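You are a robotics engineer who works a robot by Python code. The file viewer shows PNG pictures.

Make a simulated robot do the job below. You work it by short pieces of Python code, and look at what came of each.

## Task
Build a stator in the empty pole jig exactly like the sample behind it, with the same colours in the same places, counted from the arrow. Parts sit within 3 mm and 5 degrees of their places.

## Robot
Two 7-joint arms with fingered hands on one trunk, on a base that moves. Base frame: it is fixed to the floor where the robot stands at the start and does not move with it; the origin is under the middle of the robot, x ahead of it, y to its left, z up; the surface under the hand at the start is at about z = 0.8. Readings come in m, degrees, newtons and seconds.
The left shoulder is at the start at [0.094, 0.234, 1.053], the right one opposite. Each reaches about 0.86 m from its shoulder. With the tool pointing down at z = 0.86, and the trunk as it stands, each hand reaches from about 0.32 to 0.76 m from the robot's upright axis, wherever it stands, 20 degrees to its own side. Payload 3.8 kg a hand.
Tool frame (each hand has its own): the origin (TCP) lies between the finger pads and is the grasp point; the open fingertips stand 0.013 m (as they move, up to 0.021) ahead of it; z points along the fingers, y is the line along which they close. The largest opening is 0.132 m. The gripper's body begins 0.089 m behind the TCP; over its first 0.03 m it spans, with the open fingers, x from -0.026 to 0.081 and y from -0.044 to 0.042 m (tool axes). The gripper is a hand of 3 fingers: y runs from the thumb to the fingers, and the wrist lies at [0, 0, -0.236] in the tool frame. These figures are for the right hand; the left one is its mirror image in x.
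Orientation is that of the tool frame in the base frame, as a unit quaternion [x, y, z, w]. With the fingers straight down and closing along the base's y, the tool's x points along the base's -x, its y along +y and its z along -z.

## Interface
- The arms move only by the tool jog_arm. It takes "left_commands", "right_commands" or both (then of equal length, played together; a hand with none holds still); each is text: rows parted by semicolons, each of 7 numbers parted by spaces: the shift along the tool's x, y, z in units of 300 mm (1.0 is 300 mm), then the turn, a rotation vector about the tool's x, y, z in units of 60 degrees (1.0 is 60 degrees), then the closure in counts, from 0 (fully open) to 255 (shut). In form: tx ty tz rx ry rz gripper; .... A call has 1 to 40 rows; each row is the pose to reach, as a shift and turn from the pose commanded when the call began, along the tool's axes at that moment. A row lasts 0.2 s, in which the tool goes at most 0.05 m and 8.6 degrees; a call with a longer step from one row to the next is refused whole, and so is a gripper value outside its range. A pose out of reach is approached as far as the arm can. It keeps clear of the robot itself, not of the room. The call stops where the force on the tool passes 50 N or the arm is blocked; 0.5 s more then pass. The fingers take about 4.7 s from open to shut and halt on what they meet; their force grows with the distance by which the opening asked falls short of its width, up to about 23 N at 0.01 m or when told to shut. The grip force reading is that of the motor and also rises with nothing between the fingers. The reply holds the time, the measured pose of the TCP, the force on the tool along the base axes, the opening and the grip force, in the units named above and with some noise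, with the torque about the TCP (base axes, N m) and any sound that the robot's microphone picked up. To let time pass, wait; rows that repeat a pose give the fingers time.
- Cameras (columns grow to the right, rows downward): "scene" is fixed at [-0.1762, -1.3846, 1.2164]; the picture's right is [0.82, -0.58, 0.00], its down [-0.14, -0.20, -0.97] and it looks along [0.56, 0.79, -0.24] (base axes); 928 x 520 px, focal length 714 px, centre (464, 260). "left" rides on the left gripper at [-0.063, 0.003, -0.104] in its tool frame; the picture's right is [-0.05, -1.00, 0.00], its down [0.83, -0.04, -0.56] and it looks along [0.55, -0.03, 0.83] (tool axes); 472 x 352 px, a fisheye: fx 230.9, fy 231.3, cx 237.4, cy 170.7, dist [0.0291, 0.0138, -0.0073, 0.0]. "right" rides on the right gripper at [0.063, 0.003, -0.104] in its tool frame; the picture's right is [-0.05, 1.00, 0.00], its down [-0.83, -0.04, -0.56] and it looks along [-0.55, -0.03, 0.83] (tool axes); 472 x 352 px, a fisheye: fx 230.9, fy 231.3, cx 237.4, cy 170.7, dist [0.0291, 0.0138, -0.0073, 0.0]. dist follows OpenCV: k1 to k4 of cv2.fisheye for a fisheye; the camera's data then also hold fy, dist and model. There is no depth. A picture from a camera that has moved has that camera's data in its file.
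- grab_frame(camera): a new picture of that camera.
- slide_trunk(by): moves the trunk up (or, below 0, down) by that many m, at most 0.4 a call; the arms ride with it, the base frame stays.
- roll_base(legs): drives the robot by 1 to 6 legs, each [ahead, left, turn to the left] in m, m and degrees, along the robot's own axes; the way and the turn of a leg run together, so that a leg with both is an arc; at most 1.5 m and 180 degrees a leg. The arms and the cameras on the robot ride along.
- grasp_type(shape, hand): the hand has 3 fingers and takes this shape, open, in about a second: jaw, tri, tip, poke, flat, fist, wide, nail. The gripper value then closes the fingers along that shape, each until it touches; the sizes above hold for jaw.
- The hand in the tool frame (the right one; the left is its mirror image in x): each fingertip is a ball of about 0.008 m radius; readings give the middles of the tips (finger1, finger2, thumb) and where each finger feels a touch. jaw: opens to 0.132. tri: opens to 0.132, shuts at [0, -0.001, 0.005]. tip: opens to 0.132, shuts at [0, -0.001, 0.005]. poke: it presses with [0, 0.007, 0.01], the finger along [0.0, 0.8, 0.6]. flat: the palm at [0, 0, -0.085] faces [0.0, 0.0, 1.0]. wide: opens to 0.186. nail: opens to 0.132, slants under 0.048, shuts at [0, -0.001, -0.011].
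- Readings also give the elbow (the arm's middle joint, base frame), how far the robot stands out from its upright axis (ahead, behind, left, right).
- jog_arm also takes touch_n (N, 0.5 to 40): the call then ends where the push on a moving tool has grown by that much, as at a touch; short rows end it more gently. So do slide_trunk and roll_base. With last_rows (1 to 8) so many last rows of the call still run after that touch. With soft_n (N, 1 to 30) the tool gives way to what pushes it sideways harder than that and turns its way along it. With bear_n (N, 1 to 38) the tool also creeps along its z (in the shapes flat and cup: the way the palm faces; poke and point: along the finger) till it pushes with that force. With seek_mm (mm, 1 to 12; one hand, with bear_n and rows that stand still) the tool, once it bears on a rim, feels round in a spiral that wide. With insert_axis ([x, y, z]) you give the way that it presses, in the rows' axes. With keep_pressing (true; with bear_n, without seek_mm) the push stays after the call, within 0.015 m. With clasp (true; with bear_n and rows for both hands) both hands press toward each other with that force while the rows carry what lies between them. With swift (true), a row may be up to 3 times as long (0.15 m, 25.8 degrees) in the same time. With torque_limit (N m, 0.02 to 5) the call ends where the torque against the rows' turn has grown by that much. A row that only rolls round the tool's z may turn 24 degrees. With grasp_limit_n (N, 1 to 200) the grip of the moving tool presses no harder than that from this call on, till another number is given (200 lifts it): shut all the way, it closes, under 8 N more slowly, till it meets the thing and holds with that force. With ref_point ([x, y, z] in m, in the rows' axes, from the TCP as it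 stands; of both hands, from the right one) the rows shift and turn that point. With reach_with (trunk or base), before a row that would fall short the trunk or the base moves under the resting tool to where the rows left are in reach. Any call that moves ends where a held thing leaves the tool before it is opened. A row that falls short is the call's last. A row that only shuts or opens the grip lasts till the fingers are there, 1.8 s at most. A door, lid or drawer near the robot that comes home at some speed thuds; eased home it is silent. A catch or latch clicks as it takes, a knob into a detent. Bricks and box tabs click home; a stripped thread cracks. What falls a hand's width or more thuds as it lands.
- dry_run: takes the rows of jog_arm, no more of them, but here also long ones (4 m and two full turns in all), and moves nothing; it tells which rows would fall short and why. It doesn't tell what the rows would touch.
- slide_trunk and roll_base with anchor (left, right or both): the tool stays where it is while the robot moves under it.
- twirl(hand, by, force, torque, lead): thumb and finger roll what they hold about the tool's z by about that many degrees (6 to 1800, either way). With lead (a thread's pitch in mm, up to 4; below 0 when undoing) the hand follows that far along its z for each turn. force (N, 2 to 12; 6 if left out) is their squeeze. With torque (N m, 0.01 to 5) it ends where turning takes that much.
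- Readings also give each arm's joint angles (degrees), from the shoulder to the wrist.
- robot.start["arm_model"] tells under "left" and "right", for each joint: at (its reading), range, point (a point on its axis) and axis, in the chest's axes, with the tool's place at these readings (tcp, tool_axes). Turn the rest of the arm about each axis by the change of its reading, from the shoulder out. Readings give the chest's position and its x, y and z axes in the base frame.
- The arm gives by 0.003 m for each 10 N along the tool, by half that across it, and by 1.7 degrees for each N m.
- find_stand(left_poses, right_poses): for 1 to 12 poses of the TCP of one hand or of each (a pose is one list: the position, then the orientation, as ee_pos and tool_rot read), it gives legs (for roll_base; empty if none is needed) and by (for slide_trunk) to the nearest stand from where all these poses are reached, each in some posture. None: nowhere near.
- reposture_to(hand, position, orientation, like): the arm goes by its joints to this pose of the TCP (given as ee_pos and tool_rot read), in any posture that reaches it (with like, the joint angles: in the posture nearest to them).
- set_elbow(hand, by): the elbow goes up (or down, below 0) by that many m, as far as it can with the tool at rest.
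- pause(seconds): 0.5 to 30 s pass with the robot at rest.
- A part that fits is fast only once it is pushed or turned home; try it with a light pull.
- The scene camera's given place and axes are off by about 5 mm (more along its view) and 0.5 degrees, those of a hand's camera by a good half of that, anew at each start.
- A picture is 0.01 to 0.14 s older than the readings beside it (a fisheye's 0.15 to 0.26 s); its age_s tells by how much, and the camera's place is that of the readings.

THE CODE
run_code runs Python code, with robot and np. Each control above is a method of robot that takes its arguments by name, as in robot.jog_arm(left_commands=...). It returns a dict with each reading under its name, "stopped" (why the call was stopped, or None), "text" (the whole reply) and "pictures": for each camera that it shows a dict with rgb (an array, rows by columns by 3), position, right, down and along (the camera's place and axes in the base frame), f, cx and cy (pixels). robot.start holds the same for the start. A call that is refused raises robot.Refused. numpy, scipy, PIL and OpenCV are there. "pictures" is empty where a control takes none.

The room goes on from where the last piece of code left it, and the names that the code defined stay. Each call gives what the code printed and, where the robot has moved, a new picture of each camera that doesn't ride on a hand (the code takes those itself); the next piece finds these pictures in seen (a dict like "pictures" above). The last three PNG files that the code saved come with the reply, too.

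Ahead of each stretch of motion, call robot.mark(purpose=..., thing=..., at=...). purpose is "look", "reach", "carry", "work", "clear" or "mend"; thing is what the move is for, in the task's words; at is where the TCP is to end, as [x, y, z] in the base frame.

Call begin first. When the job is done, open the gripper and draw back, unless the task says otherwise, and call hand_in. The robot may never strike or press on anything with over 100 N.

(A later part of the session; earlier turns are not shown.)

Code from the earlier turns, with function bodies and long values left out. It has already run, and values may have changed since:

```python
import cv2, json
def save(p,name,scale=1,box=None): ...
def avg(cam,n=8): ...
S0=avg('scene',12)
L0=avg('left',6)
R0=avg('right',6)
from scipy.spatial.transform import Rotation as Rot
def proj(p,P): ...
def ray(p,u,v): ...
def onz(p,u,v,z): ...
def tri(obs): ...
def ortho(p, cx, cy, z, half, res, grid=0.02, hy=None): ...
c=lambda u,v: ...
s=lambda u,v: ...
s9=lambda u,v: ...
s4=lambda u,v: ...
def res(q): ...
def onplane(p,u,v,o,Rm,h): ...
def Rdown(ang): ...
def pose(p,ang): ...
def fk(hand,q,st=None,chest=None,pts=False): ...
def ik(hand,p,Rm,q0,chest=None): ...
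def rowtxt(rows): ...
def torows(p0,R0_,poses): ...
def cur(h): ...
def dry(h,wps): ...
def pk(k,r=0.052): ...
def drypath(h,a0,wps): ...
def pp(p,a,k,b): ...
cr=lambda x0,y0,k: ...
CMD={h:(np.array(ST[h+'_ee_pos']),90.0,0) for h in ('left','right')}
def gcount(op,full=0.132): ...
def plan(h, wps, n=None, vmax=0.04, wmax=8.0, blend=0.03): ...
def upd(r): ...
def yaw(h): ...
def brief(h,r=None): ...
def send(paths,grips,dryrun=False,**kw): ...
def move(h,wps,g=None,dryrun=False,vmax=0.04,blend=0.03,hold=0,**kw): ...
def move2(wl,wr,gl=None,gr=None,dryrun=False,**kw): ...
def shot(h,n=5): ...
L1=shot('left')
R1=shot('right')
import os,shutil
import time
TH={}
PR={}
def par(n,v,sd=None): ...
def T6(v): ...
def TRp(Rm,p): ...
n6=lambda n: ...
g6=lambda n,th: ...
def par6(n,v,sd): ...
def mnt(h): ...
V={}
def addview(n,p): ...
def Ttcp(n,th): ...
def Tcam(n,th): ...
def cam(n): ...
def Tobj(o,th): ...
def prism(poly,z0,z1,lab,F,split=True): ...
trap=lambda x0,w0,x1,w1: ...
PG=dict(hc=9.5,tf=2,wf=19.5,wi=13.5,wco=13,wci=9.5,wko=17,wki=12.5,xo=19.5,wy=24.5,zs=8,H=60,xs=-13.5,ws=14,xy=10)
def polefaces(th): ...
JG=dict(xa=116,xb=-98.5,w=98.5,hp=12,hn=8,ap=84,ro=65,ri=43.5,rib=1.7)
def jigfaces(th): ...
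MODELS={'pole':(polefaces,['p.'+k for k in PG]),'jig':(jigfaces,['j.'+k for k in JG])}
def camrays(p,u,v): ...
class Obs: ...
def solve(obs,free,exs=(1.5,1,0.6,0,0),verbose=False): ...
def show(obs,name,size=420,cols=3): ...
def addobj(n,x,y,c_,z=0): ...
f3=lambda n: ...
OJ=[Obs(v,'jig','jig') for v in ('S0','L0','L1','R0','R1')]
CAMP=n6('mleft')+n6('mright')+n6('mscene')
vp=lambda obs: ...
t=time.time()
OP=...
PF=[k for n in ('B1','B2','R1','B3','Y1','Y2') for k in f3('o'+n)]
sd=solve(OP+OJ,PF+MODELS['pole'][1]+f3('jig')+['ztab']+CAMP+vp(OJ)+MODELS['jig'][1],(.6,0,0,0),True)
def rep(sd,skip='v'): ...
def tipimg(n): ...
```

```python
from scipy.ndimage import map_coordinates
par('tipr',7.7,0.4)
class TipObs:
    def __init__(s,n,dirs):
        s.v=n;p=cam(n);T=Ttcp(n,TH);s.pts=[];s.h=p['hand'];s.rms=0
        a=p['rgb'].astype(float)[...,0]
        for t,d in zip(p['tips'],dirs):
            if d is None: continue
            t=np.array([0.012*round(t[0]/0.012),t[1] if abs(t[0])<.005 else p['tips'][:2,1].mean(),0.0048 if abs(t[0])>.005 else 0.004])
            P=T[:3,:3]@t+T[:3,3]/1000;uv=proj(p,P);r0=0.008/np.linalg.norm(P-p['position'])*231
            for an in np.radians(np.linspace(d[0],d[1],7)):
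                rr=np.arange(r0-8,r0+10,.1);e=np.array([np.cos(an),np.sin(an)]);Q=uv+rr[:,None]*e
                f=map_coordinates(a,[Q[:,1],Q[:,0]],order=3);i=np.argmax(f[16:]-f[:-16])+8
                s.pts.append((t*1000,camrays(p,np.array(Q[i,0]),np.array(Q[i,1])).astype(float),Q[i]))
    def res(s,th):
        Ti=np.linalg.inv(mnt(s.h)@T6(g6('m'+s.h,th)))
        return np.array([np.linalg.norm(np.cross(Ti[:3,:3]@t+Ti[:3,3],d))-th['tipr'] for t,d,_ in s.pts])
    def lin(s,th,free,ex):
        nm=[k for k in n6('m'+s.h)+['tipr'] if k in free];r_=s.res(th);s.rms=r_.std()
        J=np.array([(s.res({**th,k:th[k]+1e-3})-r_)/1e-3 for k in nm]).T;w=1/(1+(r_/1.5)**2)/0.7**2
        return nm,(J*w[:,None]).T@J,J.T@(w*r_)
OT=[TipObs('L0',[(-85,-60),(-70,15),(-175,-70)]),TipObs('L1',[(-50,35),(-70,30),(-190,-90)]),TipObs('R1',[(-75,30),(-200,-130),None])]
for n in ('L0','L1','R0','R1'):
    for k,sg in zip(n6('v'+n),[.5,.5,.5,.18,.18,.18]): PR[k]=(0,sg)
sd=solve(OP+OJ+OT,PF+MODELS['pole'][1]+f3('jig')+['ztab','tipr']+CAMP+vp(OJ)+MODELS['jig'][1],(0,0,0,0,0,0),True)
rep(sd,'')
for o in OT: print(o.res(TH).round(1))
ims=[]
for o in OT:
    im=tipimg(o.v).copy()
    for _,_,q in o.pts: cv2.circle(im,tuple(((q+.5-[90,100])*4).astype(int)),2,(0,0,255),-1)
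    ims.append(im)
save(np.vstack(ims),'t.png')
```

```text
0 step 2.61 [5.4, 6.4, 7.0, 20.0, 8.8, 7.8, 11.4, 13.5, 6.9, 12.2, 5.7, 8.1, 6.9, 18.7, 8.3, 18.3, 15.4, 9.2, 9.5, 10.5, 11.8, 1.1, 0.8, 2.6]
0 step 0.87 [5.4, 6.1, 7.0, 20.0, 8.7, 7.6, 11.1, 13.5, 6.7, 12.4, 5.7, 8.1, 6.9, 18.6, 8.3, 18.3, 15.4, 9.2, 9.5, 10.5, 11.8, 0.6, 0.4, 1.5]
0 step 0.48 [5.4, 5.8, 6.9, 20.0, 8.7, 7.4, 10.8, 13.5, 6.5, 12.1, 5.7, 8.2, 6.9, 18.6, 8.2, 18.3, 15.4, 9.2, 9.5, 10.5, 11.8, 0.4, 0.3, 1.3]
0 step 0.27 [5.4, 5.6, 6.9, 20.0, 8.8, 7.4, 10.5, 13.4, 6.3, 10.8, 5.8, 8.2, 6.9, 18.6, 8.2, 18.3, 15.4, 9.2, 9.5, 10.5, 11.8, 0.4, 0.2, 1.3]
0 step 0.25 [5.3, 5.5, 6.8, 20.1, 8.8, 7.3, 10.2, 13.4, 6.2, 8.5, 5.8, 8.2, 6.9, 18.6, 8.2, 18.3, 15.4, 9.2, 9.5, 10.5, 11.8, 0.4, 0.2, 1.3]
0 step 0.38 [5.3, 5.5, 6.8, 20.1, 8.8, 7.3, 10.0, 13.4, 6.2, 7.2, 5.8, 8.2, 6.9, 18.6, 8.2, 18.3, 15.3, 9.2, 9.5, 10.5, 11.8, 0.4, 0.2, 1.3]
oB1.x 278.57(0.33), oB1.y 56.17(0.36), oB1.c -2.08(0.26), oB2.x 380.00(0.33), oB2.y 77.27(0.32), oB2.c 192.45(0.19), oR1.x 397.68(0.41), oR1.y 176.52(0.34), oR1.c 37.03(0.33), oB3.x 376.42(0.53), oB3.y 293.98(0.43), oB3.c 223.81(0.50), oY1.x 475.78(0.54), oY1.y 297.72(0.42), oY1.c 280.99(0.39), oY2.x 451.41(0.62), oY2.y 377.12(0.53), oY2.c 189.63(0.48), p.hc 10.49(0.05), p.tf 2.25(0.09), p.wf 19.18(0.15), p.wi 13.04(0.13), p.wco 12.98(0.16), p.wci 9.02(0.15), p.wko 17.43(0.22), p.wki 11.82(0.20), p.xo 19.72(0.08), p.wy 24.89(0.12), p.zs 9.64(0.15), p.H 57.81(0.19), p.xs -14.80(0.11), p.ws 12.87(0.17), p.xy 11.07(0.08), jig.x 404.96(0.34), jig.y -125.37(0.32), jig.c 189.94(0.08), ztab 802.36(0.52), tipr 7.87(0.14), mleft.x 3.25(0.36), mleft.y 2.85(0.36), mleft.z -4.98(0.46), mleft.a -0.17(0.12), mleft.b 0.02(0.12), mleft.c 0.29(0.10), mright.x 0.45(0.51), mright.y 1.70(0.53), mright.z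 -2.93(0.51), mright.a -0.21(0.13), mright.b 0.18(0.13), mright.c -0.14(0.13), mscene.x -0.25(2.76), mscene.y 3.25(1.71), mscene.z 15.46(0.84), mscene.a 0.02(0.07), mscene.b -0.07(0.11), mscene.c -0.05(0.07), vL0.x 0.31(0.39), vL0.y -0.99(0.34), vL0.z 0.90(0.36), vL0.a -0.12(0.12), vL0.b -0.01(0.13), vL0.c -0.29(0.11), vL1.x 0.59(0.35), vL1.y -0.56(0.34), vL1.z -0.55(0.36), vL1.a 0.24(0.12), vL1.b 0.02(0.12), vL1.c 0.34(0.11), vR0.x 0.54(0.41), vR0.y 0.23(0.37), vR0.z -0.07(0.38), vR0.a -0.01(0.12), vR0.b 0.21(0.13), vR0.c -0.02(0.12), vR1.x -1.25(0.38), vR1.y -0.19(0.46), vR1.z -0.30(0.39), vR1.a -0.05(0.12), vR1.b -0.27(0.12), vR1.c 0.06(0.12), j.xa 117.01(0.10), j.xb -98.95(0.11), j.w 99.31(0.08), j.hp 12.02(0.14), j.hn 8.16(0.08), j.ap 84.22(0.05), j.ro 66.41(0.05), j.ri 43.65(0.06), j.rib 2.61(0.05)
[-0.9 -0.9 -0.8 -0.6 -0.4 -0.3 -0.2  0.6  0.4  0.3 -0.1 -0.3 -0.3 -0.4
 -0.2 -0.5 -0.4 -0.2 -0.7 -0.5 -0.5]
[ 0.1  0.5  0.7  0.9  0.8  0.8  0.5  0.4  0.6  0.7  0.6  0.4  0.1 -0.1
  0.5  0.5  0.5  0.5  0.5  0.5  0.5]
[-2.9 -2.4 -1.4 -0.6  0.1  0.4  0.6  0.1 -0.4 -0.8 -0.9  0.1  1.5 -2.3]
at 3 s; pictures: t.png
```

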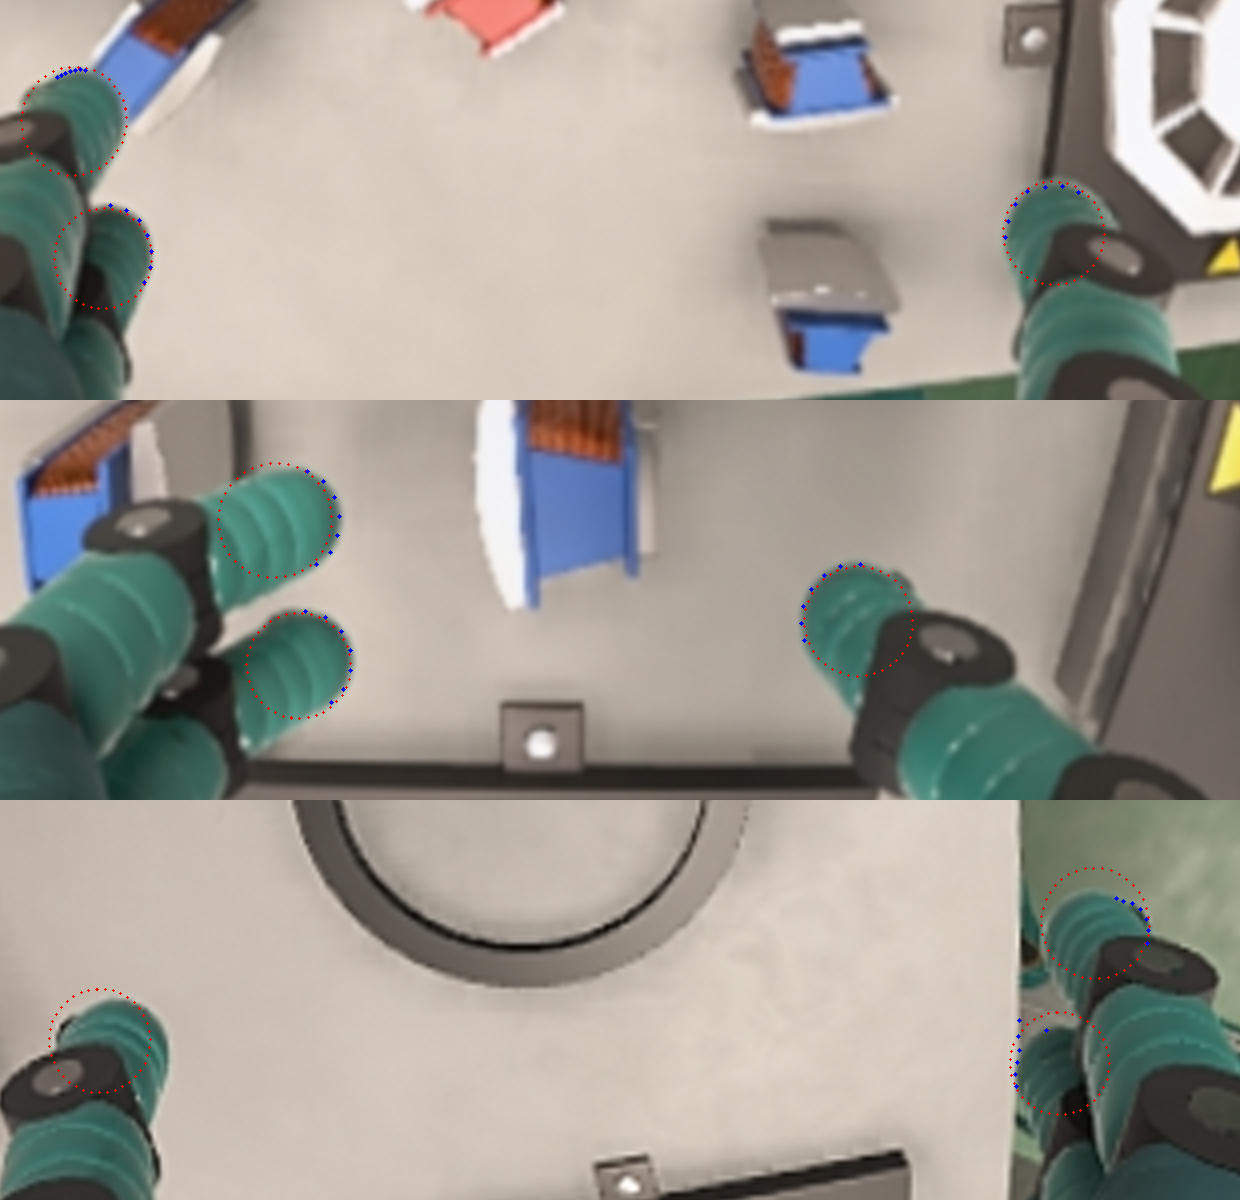

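```python
OT[2]=TipObs('R1',[(-170,-90),None,(-75,30)])
sd=solve(OP+OJ+OT,PF+MODELS['pole'][1]+f3('jig')+['ztab','tipr']+CAMP+vp(OJ)+MODELS['jig'][1],(0,0,0,0,0,0))
rep(sd,'')
for o in OT: print(o.res(TH).round(1))
ims=[]
for o in OT[2:]:
    im=tipimg(o.v).copy()
    for _,_,q in o.pts: cv2.circle(im,tuple(((q+.5-[90,100])*4).astype(int)),2,(0,0,255),-1)
    ims.append(im)
save(np.vstack(ims),'t.png')
show(OP[:1],'p.png',800)
```

```text
oB1.x 277.90(0.33), oB1.y 55.31(0.35), oB1.c -1.67(0.26), oB2.x 379.71(0.33), oB2.y 76.82(0.31), oB2.c 192.55(0.19), oR1.x 397.21(0.41), oR1.y 176.53(0.33), oR1.c 37.34(0.32), oB3.x 375.79(0.53), oB3.y 294.40(0.43), oB3.c 223.89(0.50), oY1.x 475.53(0.54), oY1.y 298.35(0.42), oY1.c 281.06(0.39), oY2.x 450.95(0.62), oY2.y 378.07(0.54), oY2.c 189.68(0.47), p.hc 10.57(0.05), p.tf 2.39(0.09), p.wf 19.22(0.15), p.wi 13.03(0.13), p.wco 13.01(0.16), p.wci 9.08(0.15), p.wko 17.49(0.22), p.wki 12.13(0.19), p.xo 19.84(0.08), p.wy 25.01(0.12), p.zs 9.59(0.16), p.H 57.76(0.19), p.xs -14.76(0.10), p.ws 12.85(0.17), p.xy 11.12(0.08), jig.x 405.11(0.35), jig.y -126.43(0.30), jig.c 190.05(0.08), ztab 801.12(0.62), tipr 8.08(0.19), mleft.x 3.17(0.36), mleft.y 2.65(0.38), mleft.z -4.71(0.55), mleft.a -0.16(0.12), mleft.b 0.07(0.12), mleft.c 0.24(0.10), mright.x -1.44(0.54), mright.y -0.05(0.45), mright.z -3.82(0.64), mright.a -0.27(0.12), mright.b 0.23(0.13), mright.c -0.23(0.12), mscene.x 3.36(2.77), mscene.y 4.98(1.71), mscene.z 14.06(0.86), mscene.a 0.04(0.07), mscene.b -0.18(0.11), mscene.c -0.10(0.07), vL0.x 0.30(0.39), vL0.y -1.04(0.33), vL0.z 0.72(0.35), vL0.a -0.13(0.12), vL0.b 0.01(0.13), vL0.c -0.31(0.11), vL1.x 0.62(0.34), vL1.y -0.20(0.34), vL1.z -0.62(0.35), vL1.a 0.22(0.12), vL1.b -0.01(0.12), vL1.c 0.30(0.11), vR0.x -0.17(0.39), vR0.y 0.64(0.38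), vR0.z 0.13(0.37), vR0.a -0.03(0.12), vR0.b 0.12(0.13), vR0.c -0.01(0.12), vR1.x -0.99(0.39), vR1.y 0.20(0.45), vR1.z -0.27(0.38), vR1.a -0.11(0.12), vR1.b -0.20(0.12), vR1.c -0.01(0.12), j.xa 117.42(0.10), j.xb -99.34(0.11), j.w 99.64(0.08), j.hp 12.07(0.14), j.hn 8.20(0.09), j.ap 84.52(0.05), j.ro 66.65(0.05), j.ri 43.80(0.06), j.rib 2.62(0.05)
[-1.2 -1.1 -0.9 -0.7 -0.5 -0.4 -0.4  0.5  0.4  0.3 -0.1 -0.3 -0.4 -0.5
 -0.4 -0.5 -0.4 -0.2 -0.7 -0.5 -0.5]
[-0.   0.4  0.6  0.8  0.6  0.6  0.2  0.3  0.6  0.7  0.6  0.3 -0.1 -0.4
  0.3  0.4  0.4  0.5  0.5  0.5  0.5]
[ 4.6  5.6  7.1 -1.3 -1.4 -1.6 -1.7 -0.4 -0.   0.1  0.4  0.7  0.9  1.5]
at 3 s; pictures: t.png, p.png
```

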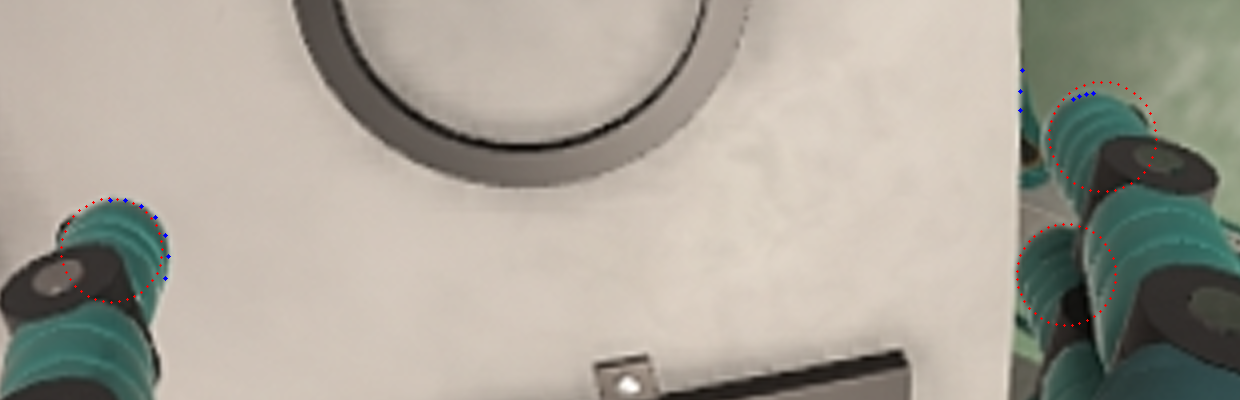

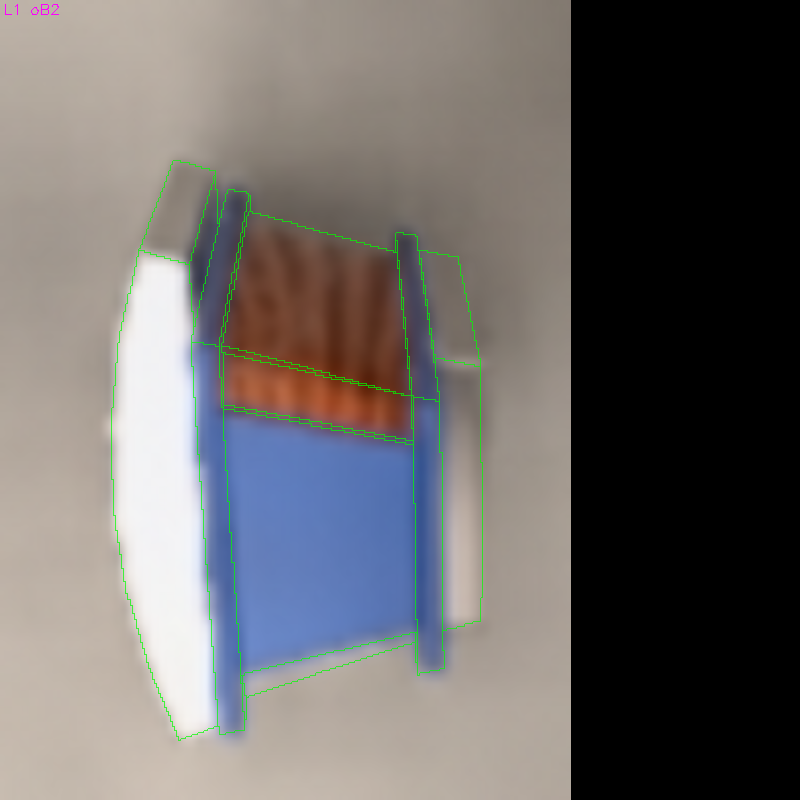

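```python
def shiftcmd(h,d,da=0): CMD[h]=(CMD[h][0]+np.array(d)/1000,CMD[h][1]+da,CMD[h][2])
shiftcmd('left',[-.3,-.3,-.7])
uvec=lambda a:np.array([np.cos(np.radians(a)),np.sin(np.radians(a)),0])
Z=np.array([0,0,1.])
def grasppose(o,near):
    a=TH[o+'.c'];a+=360*round((near-a)/360)
    return (np.array([TH[o+'.x'],TH[o+'.y'],TH['ztab']+41.5])+2.6*uvec(a))/1000,a
p,a=grasppose('oB2',190);print(p,a)
robot.mark(purpose='reach',thing='blue pole',at=p.tolist())
r=move('left',[(p+0.03*Z,a),(p,a)],gcount(0.048),vmax=0.02,blend=0.015)
addview('L2',shot('left'))
o=Obs('L2','oB2','pole');sd=solve([o],n6('vL2'),(1,.6,0,0));rep(sd,'')
def inhand(v,o):
    T=np.linalg.inv(Ttcp(v,TH))@Tobj(o,TH);E=np.array([[0,1,0],[1,0,0],[0,0,-1.]]).T@T[:3,:3]
    print('in tool: foot',T[:3,3].round(1),'grip',(T@[2.6,0,41.5,1])[:3].round(1),'yaw,pitch,roll',Rot.from_matrix(E).as_euler('ZYX',degrees=True).round(1));return T
inhand('L2','oB2')
save(V['L2'],'l.png',2);show([o],'p.png',600)
```

```text
[0.37716855 0.07625809 0.84261609] 192.5473442578054
left pos [0.3767 0.0744 0.8443] ang 192.3 tilt [-0.1  0.1] F [0.4, -1.3, -0.1] T [0.0, 0.01, 0.03] open 0.0473 gf 0.2 q [119.7, 58.0, -78.0, 128.4, -82.7, 84.4, 109.1]
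t 4.8 stopped: None {"left joints allow a turn about the tool's z of": [280.0, -60.0]}
vL2.x -0.29(0.12), vL2.y 0.24(0.04), vL2.z -0.05(0.17), vL2.a -0.06(0.10), vL2.b -0.02(0.11), vL2.c 0.02(0.10)
in tool: foot [-1.4 -3.8 43.2] grip [-1.4 -1.1  1.7] yaw,pitch,roll [0.2 0.1 0.1]
at 5 s; pictures: scene, l.png, p.png
```

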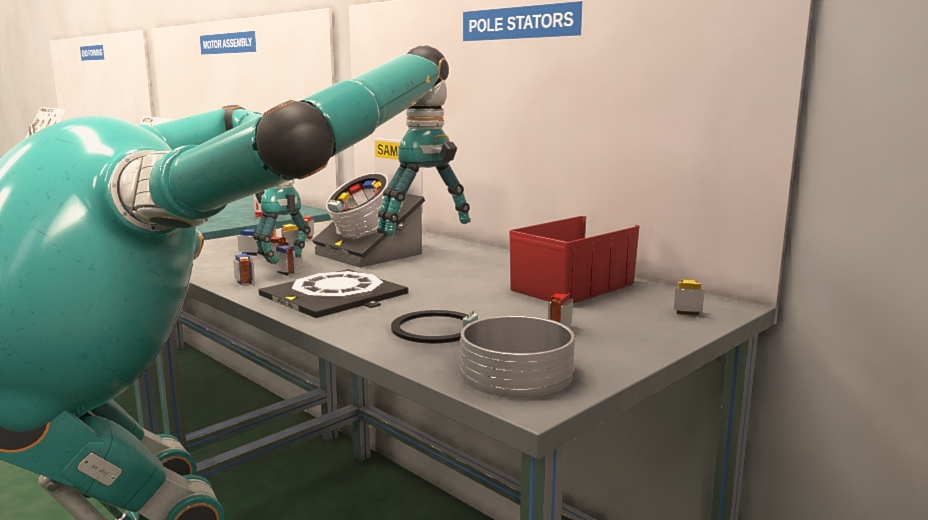

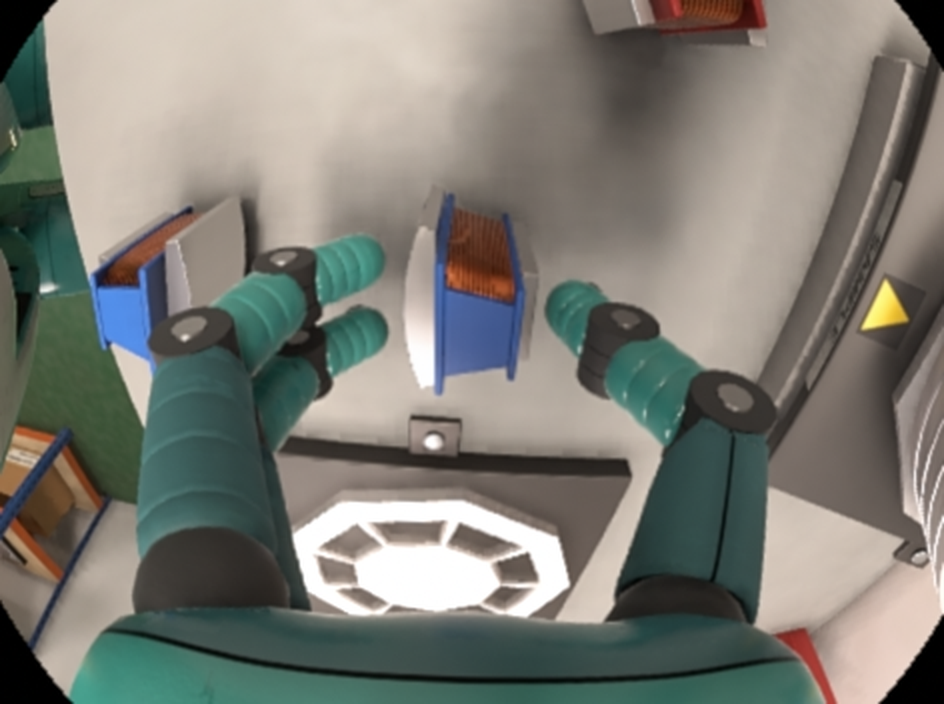

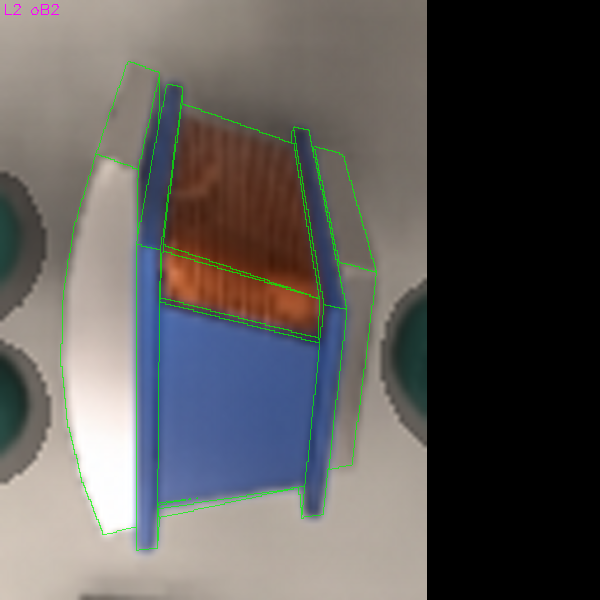

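```python
p2=CMD['left'][0]+Rdown(a)@np.array([-1.2,-0.9,1.0])/1000
r=send({'left':[(p2,a)]*3},{'left':[gcount(0.042),255,255]},grasp_limit_n=15)
print(r['text'])
addview('L3',shot('left'))
def clone(src,dst):
    par6(dst,g6(src,TH),[5,5,3,4,4,5])
clone('oB2','t');o=Obs('L3','t','pole');sd=solve([o],n6('t'),(1,.6,0,0,0));rep(sd,'');inhand('L3','t')
save(V['L3'],'l.png',2);show([o],'p.png',600)
```

```text
left pos [0.3763 0.0783 0.8435] ang 192.3 tilt [-0.1  0.1] F [-0.4, -0.6, 0.4] T [-0.02, 0.02, -0.01] open 0.0307 gf 15.1 q [119.4, 58.2, -78.1, 128.3, -82.9, 84.4, 108.7]
t 6.4 stopped: None {'left_mean force': [-0.36, 0.14, -0.2], 'left_touch': [[-0.0107, 0.0179, 0.0058], [0.0103, 0.0183, 0.0045], [0.0008, -0.0164, 0.0039]], 'right_mean force': [0.4, -0.12, -0.05], "left joints allow a turn about the tool's z of": [280.0, -60.0]}
clock: 6.4
left_ee_pos: [0.3763, 0.0783, 0.8435]
left_tool_rot: [0.779, -0.627, -0.001, 0.0]
left_contact_force: [-0.4, -0.6, 0.4]
left_mean force: [-0.36, 0.14, -0.2]
left_torque: [-0.02, 0.02, -0.01]
left_opening: 0.0307
left_gripper_force: 15.1
left_shape: jaw
left_fingertips: [[-0.0124, 0.0235, 0.0054], [0.012, 0.0232, 0.0055], [0.0002, -0.0235, 0.0034]]
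left_touch: [[-0.0107, 0.0179, 0.0058], [0.0103, 0.0183, 0.0045], [0.0008, -0.0164, 0.0039]]
left_joint angles: [119.4, 58.2, -78.1, 128.3, -82.9, 84.4, 108.7]
left_elbow: [0.3831, 0.3746, 1.1063]
right_ee_pos: [0.4303, -0.4198, 0.9894]
right_tool_rot: [-0.706, 0.708, -0.001, 0.0]
right_contact_force: [-0.6, -0.2, -0.6]
right_mean force: [0.4, -0.12, -0.05]
right_torque: [0.02, 0.0, 0.03]
right_opening: 0.1318
right_gripper_force: 0.1
right_shape: jaw
right_fingertips: [[0.012, 0.0741, 0.0045], [-0.0123, 0.0736, 0.0056], [0.0001, -0.0751, 0.0038]]
right_joint angles: [99.3, 106.9, -48.3, 105.5, 110.4, -104.9, -150.2]
right_elbow: [0.169, -0.5387, 1.1398]
left joints allow a turn about the tool's z of: [280.0, -60.0]
trunk travel left (down, up): [-0.349, 0.133]
robot x, y, heading: [-0.0004, 0.0021, 0.0]
stands out: [0.515, 0.28, 0.438, 0.608]
chest position: [0.0472, -0.0005, 1.0471]
chest axes: [[0.8726, 0.0, -0.4884], [0.0, 1.0, 0.0], [0.4884, 0.0, 0.8726]]
t.x 378.69(0.17), t.y 77.62(0.24), t.z 1.85(0.24), t.a 0.87(0.24), t.b 0.26(0.17), t.c 192.69(0.15)
in tool: foot [ 1.2 -2.2 40.5] grip [ 0.6  0.6 -1. ] yaw,pitch,roll [0.3 0.3 1. ]
at 6 s; pictures: scene, l.png, p.png
```

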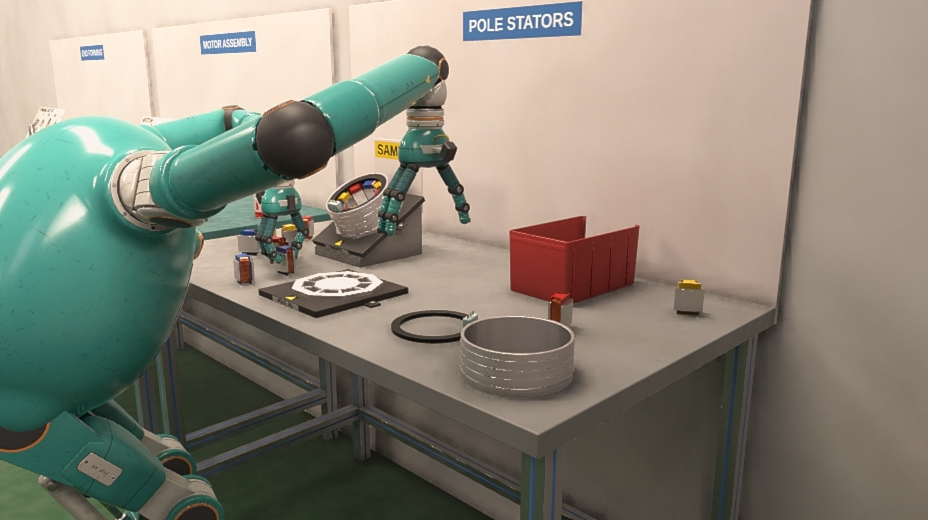

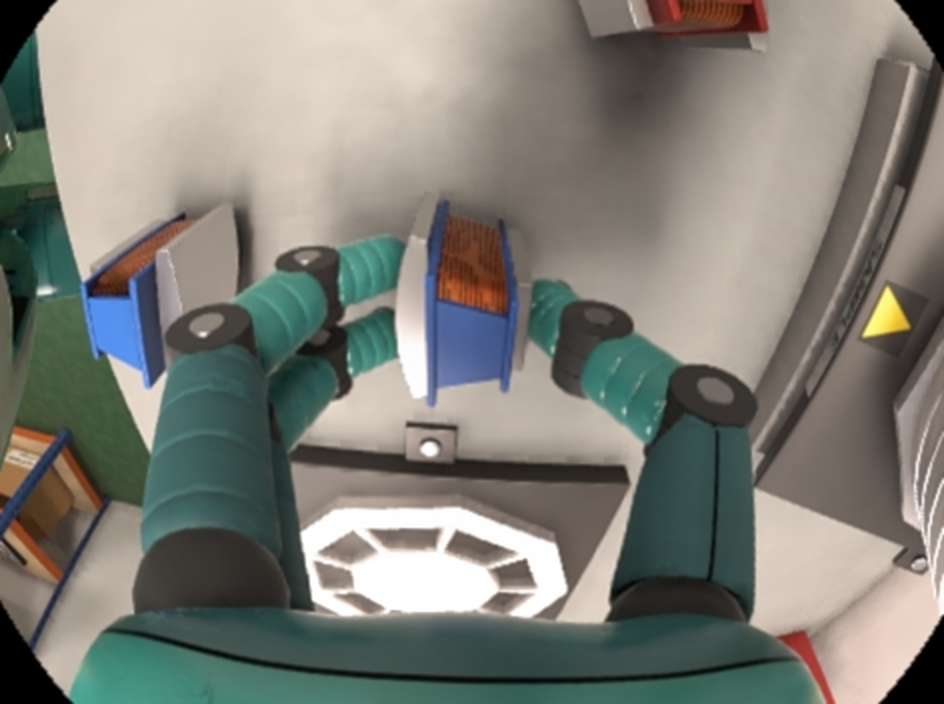

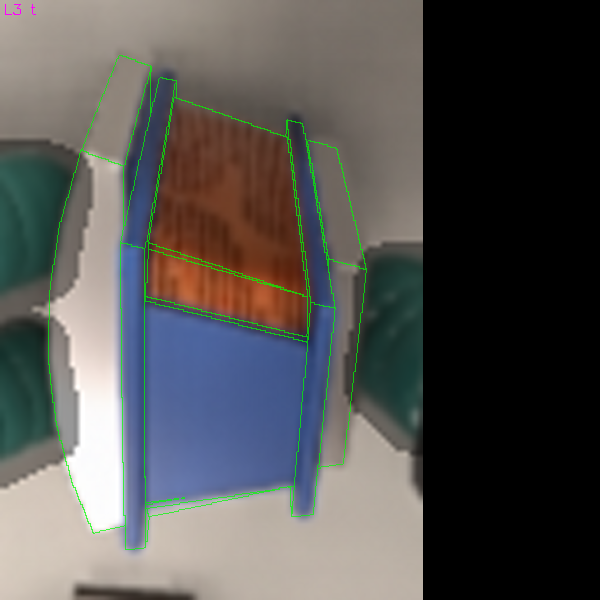

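```python
shiftcmd('left',[-.4,0,1.0])
def pocket(k,dr=0,dz=0):
    a=TH['jig.c']+40*k
    return np.array([TH['jig.x'],TH['jig.y'],TH['ztab']+12+dz])+(55.1+dr)*uvec(a),a
def placepose(Th,k,near,dr=0,dz=0):
    P,a=pocket(k,dr,dz)
    xw=Rdown(0)@Th[:3,0];a-=np.degrees(np.arctan2(xw[1],xw[0]));a+=360*round((near-a)/360)
    return (P-Rdown(a)@Th[:3,3])/1000,a
Th=inhand('L3','t')
p,b=placepose(Th,8,150,0,14);print(p,b)
robot.mark(purpose='carry',thing='blue pole',at=placepose(Th,8,150)[0].tolist())
p0=CMD['left'][0]
r=move('left',[(np.r_[p0[:2],0.895],a),(np.r_[p[:2],0.895],b),(p,b)],vmax=0.03,hold=2)
addview('L4',shot('left'));addview('R4',shot('right'))
def held(v,Th,n='t'):
    T=Ttcp(v,TH)@Th;e=Rot.from_matrix(T[:3,:3]).as_euler('ZYX',degrees=True)
    par6(n,[T[0,3],T[1,3],T[2,3]-TH['ztab'],e[2],e[1],e[0]],[3,3,1.5,3,3,3])
held('L4',Th);o=Obs('L4','t','pole');sd=solve([o],n6('t'),(1,.6,0,0,0));rep(sd,'');Th=inhand('L4','t')
oj=Obs('L4','jig','jig',occ=[('t','pole')]);sd=solve([oj],n6('vL4'),(1,.6,0));rep(sd,'')
save(V['L4'],'l.png',2.5);show([o,oj],'p.png',700)
```

```text
in tool: foot [ 1.2 -2.2 40.5] grip [ 0.6  0.6 -1. ] yaw,pitch,roll [0.3 0.3 1. ]
[ 0.35605626 -0.09672619  0.86764083] 149.7025778285937
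left pos [ 0.3565 -0.0975  0.8659] ang 149.8 tilt [-0.   0.3] F [-0.2, -0.1, -3.3] T [-0.01, -0.01, 0.01] open 0.0298 gf 15.1 q [127.1, 26.2, -75.7, 104.9, -81.3, 88.4, 76.1]
t 8.9 stopped: None {'left_mean force': [-0.27, 0.36, -3.25], 'left_touch': [[-0.0111, 0.018, 0.005], [0.0106, 0.0173, 0.0058], [-0.0001, -0.016, 0.0038]], 'right_mean force': [0.18, 0.17, 0.15], "left joints allow a turn about the tool's z of": [240.0, -120.0]}
t.x 359.29(0.20), t.y -98.52(0.29), t.z 23.91(0.29), t.a -0.82(0.33), t.b 1.37(0.21), t.c 149.81(0.24)
in tool: foot [-0.4 -3.  40.9] grip [ 0.1  0.7 -0.5] yaw,pitch,roll [-0.   1.5 -0.6]
vL4.x 0.40(0.05), vL4.y -0.29(0.05), vL4.z -0.12(0.07), vL4.a -0.08(0.04), vL4.b -0.04(0.03), vL4.c -0.22(0.03)
at 9 s; pictures: scene, l.png, p.png
```

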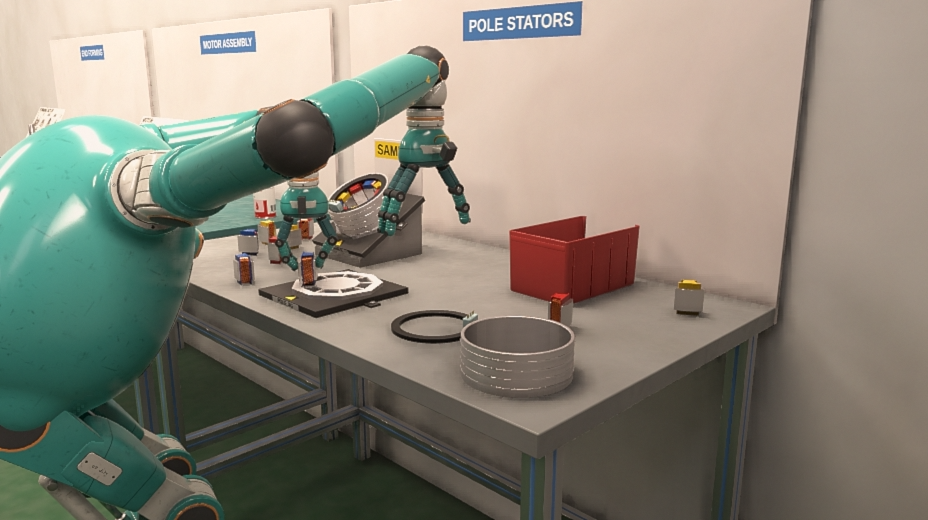

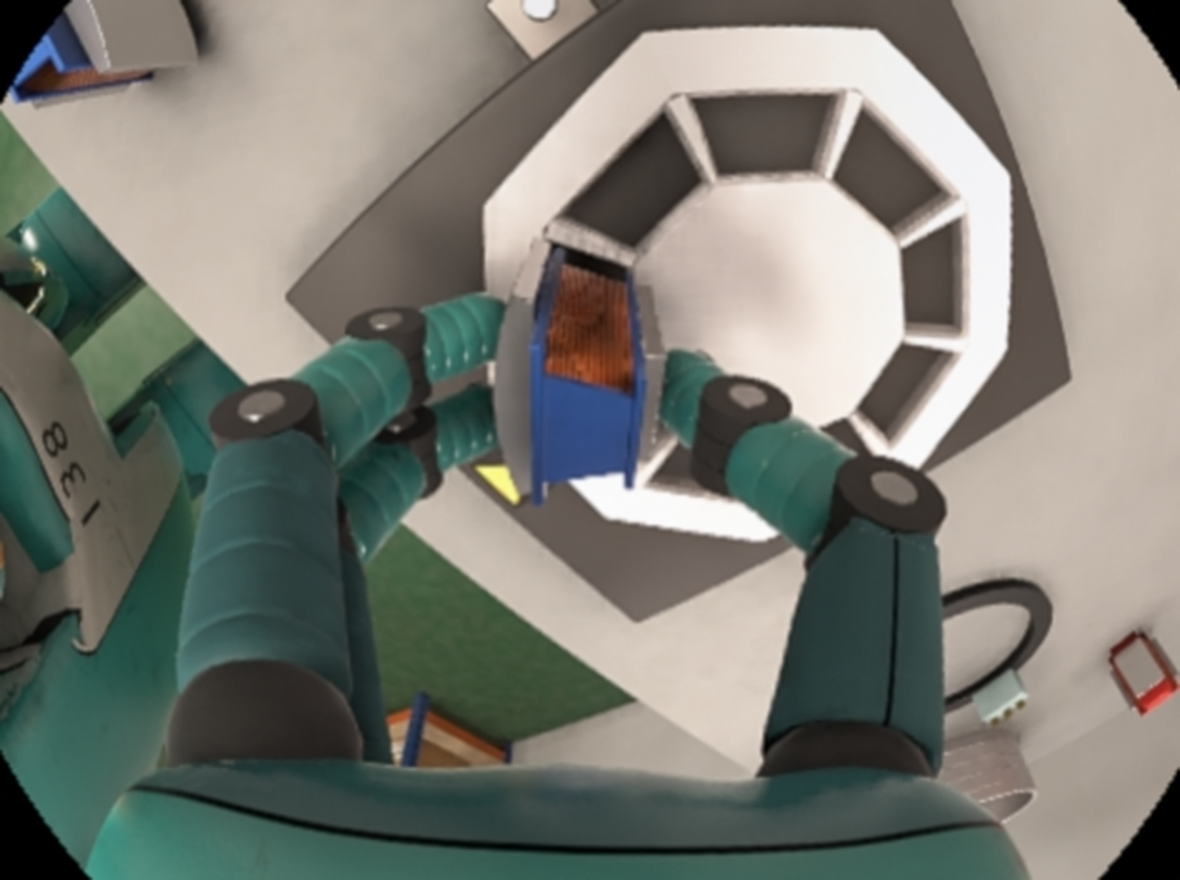

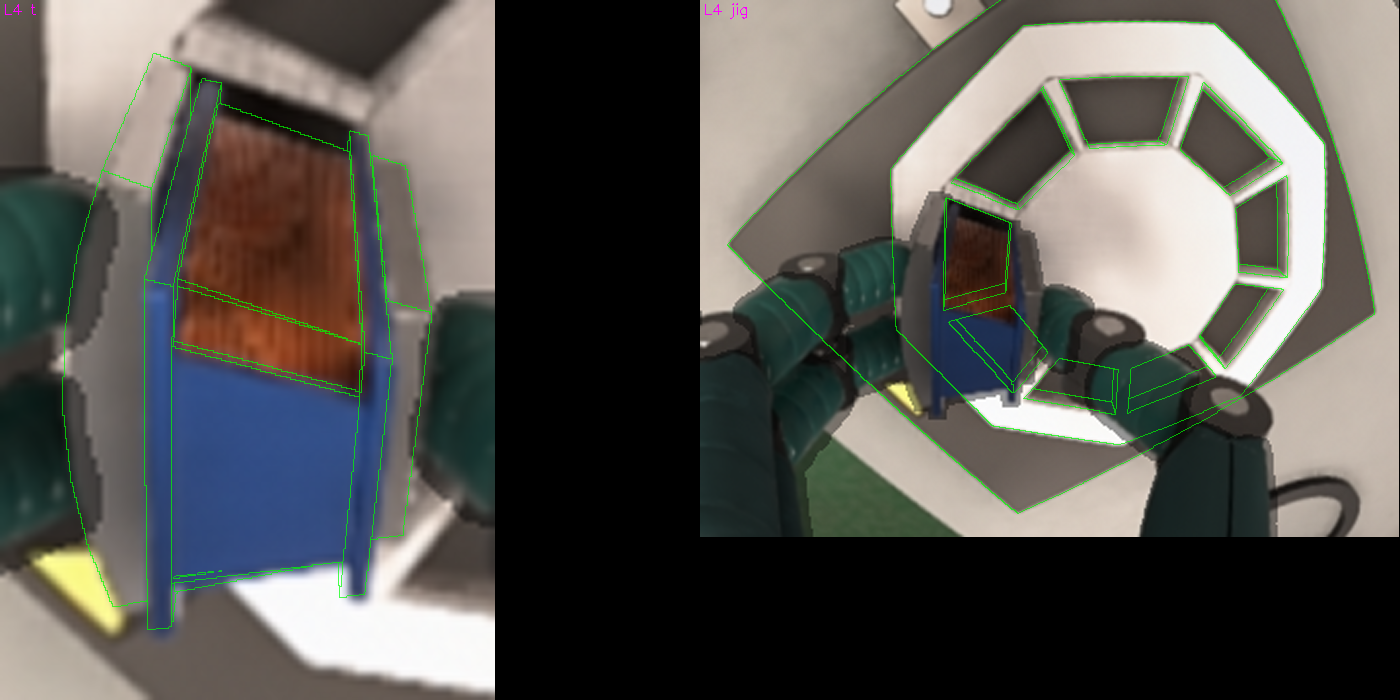

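```python
class Obs2(Obs):
    def __init__(s,view,obj,model,bg=(),**k):
        s.bgl=None;super().__init__(view,obj,model,**k)
        L=None
        for o,mo in bg:
            l,z=Obs.render(s,np.linalg.inv(Tcam(view,TH))@Tobj(o,TH),[(f,o+'_'+n) for f,n in MODELS[mo][0](TH)],True)
            if L is None: L,ZZ=l,z
            else: L=np.where(z<ZZ,l,L);ZZ=np.minimum(z,ZZ)
        if L is not None: s.bgl,s.bgz=L,ZZ
    def render(s,T,F,wz=False):
        l,z=Obs.render(s,T,F,True)
        if s.bgl is not None: l=np.where(z<s.bgz+2,l,s.bgl)
        return (l,z) if wz else l
OP+=[Obs('L2','oB2','pole'),Obs('L2','oB1','pole',boxes=[(72,150,122,185)]),Obs('L3','oB1','pole',boxes=[(80,150,130,185)])]
OJ+=[Obs('L2','jig','jig'),Obs('L3','jig','jig'),Obs('L4','jig','jig',occ=[('t','pole')],boxes=[(272,148,318,200),(330,178,382,218),(135,120,175,200)])]
def loosen(n):
    for k,sg in zip(n6('v'+n),[.5,.5,.5,.18,.18,.18]): PR[k]=(0,sg)
for n in ('L2','L3','L4','R4'): loosen(n)
t=time.time()
sd=solve(OP+OJ+OT,PF+MODELS['pole'][1]+f3('jig')+['ztab','tipr']+CAMP+vp(OJ)+MODELS['jig'][1],(0,0,0,0,0));rep(sd,'');print(time.time()-t)
addview('S4',shot('scene'))
sd=solve([Obs2('R4','jig','jig',bg=[('t','pole')])],n6('vR4'),(.6,0,0));rep(sd,'')
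held('L4',Th)
os_=[Obs2(v,'t','pole',bg=[('jig','jig')]) for v in ('L4','R4','S4')]
sd=solve(os_[:1],n6('t'),(1,.6,.6,0,0,0,0,0));rep(sd,'');Th=inhand('L4','t');print(pocket(8))
show(os_,'p.png',600)
```

```text
oB1.x 277.86(0.25), oB1.y 55.12(0.28), oB1.c -1.72(0.19), oB2.x 379.63(0.26), oB2.y 76.87(0.25), oB2.c 192.68(0.13), oR1.x 397.22(0.33), oR1.y 176.57(0.27), oR1.c 37.31(0.31), oB3.x 375.84(0.45), oB3.y 294.34(0.37), oB3.c 223.82(0.50), oY1.x 475.58(0.46), oY1.y 298.26(0.36), oY1.c 281.02(0.40), oY2.x 450.98(0.54), oY2.y 378.02(0.48), oY2.c 189.63(0.49), p.hc 10.61(0.03), p.tf 2.32(0.07), p.wf 19.41(0.12), p.wi 13.03(0.10), p.wco 13.06(0.10), p.wci 9.13(0.10), p.wko 17.36(0.18), p.wki 12.42(0.13), p.xo 19.74(0.06), p.wy 25.03(0.09), p.zs 9.58(0.11), p.H 58.14(0.13), p.xs -14.89(0.09), p.ws 12.60(0.12), p.xy 11.13(0.06), jig.x 404.93(0.28), jig.y -126.65(0.24), jig.c 190.04(0.07), ztab 800.61(0.56), tipr 8.11(0.19), mleft.x 3.32(0.27), mleft.y 2.60(0.32), mleft.z -4.73(0.51), mleft.a -0.15(0.08), mleft.b 0.06(0.09), mleft.c 0.11(0.08), mright.x -1.73(0.51), mright.y -0.25(0.43), mright.z -3.94(0.59), mright.a -0.25(0.12), mright.b 0.25(0.13), mright.c -0.24(0.11), mscene.x 2.30(2.69), mscene.y 5.62(1.67), mscene.z 12.40(0.82), mscene.a 0.05(0.07), mscene.b -0.13(0.11), mscene.c -0.07(0.07), vL0.x 0.37(0.35), vL0.y -1.01(0.29), vL0.z 0.86(0.28), vL0.a -0.07(0.09), vL0.b 0.04(0.09), vL0.c -0.18(0.08), vL1.x 0.63(0.23), vL1.y -0.05(0.24), vL1.z -0.34(0.24), vL1.a 0.26(0.09), vL1.b 0.01(0.08), vL1.c 0.43(0.08), vR0.x -0.38(0.37), vR0.y 0.67(0.36), vR0.z -0.01(0.36), vR0.a -0.03(0.12), vR0.b 0.15(0.12), vR0.c 0.06(0.12), vR1.x -0.72(0.37), vR1.y 0.24(0.43), vR1.z -0.18(0.38), vR1.a -0.15(0.12), vR1.b -0.22(0.12), vR1.c -0.03(0.12), vL2.x -0.70(0.23), vL2.y 0.37(0.24),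 vL2.z -0.54(0.24), vL2.a 0.01(0.08), vL2.b 0.06(0.08), vL2.c -0.22(0.08), vL3.x -0.18(0.24), vL3.y -0.86(0.28), vL3.z -0.10(0.25), vL3.a -0.12(0.09), vL3.b -0.14(0.09), vL3.c -0.05(0.08), vL4.x 0.72(0.24), vL4.y -0.17(0.26), vL4.z 0.24(0.24), vL4.a -0.04(0.08), vL4.b 0.04(0.09), vL4.c -0.13(0.08), j.xa 117.55(0.08), j.xb -99.41(0.08), j.w 99.90(0.06), j.hp 12.21(0.08), j.hn 8.19(0.05), j.ap 84.40(0.03), j.ro 66.83(0.03), j.ri 43.76(0.04), j.rib 2.45(0.03)
27.95408058166504
vR4.x 0.45(0.16), vR4.y 0.15(0.33), vR4.z 0.17(0.28), vR4.a -0.13(0.05), vR4.b -0.04(0.04), vR4.c -0.11(0.05)
t.x 358.90(0.17), t.y -99.30(0.28), t.z 23.25(0.25), t.a -0.92(0.31), t.b 1.10(0.19), t.c 150.29(0.23)
in tool: foot [-0.2 -2.9 41.8] grip [0.3 0.6 0.4] yaw,pitch,roll [ 0.3  1.3 -0.7]
(array([357.18985311, -99.13157456, 812.60759543]), np.float64(510.03931830258625))
at 9 s; pictures: p.png
```

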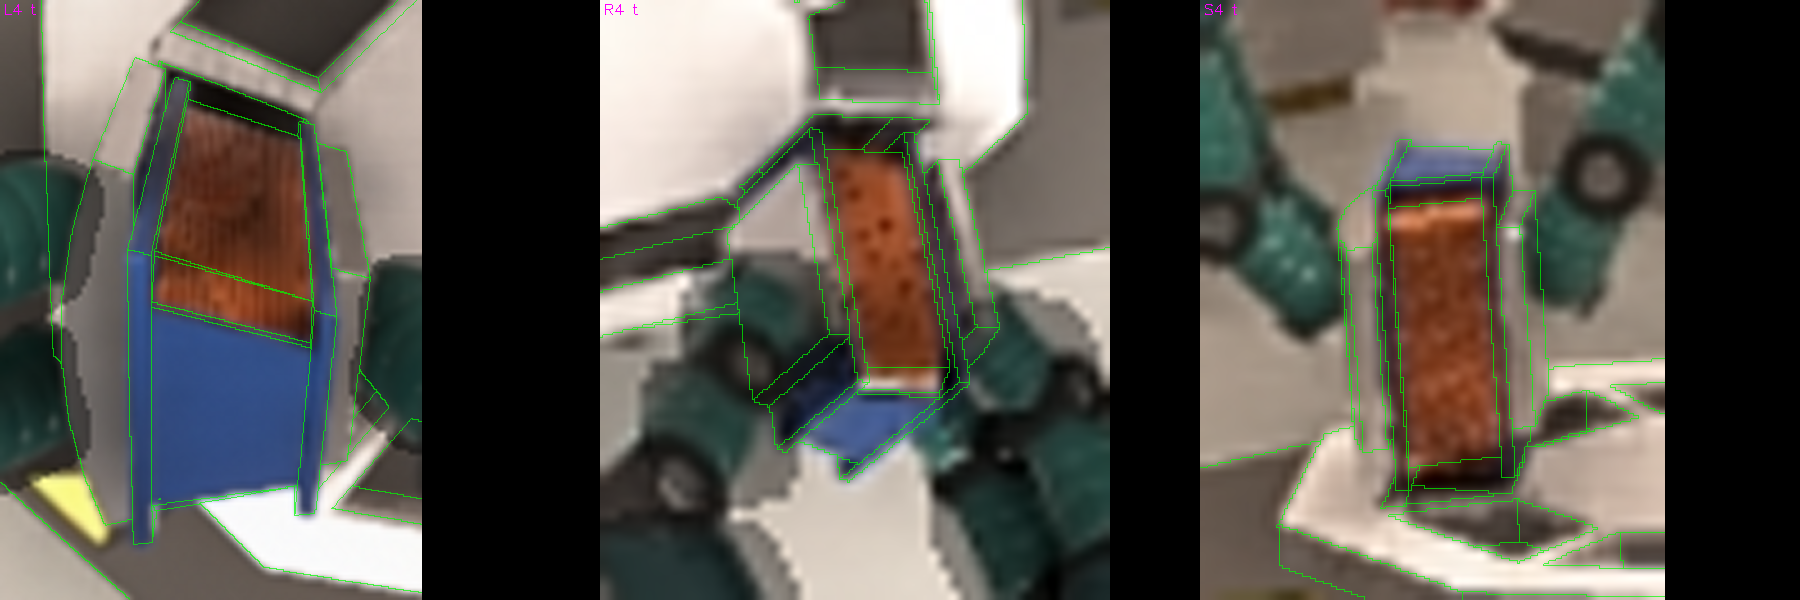

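```python
sd=solve(os_,n6('t'),(.6,0,0,0,0));rep(sd,'');Th=inhand('L4','t')
def perr(k,o='t'):
    P,a=pocket(k);d=P-Tobj(o,TH)[:3,3];da=(a-TH[o+'.c']+180)%360-180
    print('to go',d.round(1),'radial %.1f tang %.1f'%(d@uvec(a),d@uvec(a+90)),'turn %.1f'%da);return d,da
d,da=perr(8)
assert np.abs(d[:2]).max()<3
p0,b,_=CMD['left'];dxy=np.r_[d[:2],0]/1000
pa=[(p0+dxy-0.001*Z,b+da)]+[(p0+dxy+Z*z/1000,b+da) for z in np.linspace(-3,d[2]-3,5)]
r=send({'left':pa},{},touch_n=6)
addview('L5',shot('left'));loosen('L5');held('L5',Th)
FB=[(272,148,318,200),(330,178,382,218),(135,120,175,200)]
oj=Obs('L5','jig','jig',occ=[('t','pole')],boxes=FB);sd=solve([oj],n6('vL5'),(1,.6,0));rep(sd,'');held('L5',Th)
o=Obs2('L5','t','pole',bg=[('jig','jig')]);sd=solve([o],n6('t'),(.6,0,0,0));rep(sd,'');inhand('L5','t');perr(8)
show([o,oj],'p.png',600)
```

```text
t.x 358.92(0.13), t.y -99.46(0.23), t.z 23.16(0.14), t.a -0.80(0.26), t.b 1.20(0.16), t.c 150.36(0.18)
in tool: foot [-0.1 -3.  41.9] grip [0.4 0.6 0.5] yaw,pitch,roll [ 0.4  1.4 -0.6]
to go [ -1.7   0.3 -11.2] radial 1.7 tang 0.6 turn -0.3
left pos [ 0.3548 -0.0978  0.8569] ang 149.5 tilt [-0.1 -0.1] F [0.7, 0.2, -1.3] T [0.02, -0.04, 0.01] open 0.0307 gf 14.9 q [126.1, 26.2, -76.3, 105.6, -82.4, 87.6, 76.1]
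t 10.9 stopped: stopped in row 6 (left hand): the force on the tool changed by as much as was asked; the commanded pose now lies on the row's line, as far along as the tool got {'left_touch': [[-0.0107, 0.0162, 0.0056], [0.0112, 0.0166, 0.0053], [-0.0006, -0.0169, 0.0037]], "left joints allow a turn about the tool's z of": [240.0, -120.0], 'stopped in row 6 (left hand)': "the force on the tool changed by as much as was asked; the commanded pose now lies on the row's line, as far along as the tool got"}
vL5.x -0.41(0.04), vL5.y 0.13(0.04), vL5.z 0.79(0.07), vL5.a -0.07(0.04), vL5.b -0.09(0.03), vL5.c -0.15(0.02)
t.x 357.22(0.20), t.y -98.73(0.31), t.z 14.40(0.23), t.a -0.19(0.33), t.b 0.16(0.23), t.c 150.26(0.23)
in tool: foot [-0.  -2.8 41.1] grip [ 0.2  0.  -0.4] yaw,pitch,roll [ 0.6  0.3 -0.2]
to go [-0.  -0.4 -2.4] radial -0.2 tang 0.4 turn -0.2
at 11 s; pictures: scene, p.png
```

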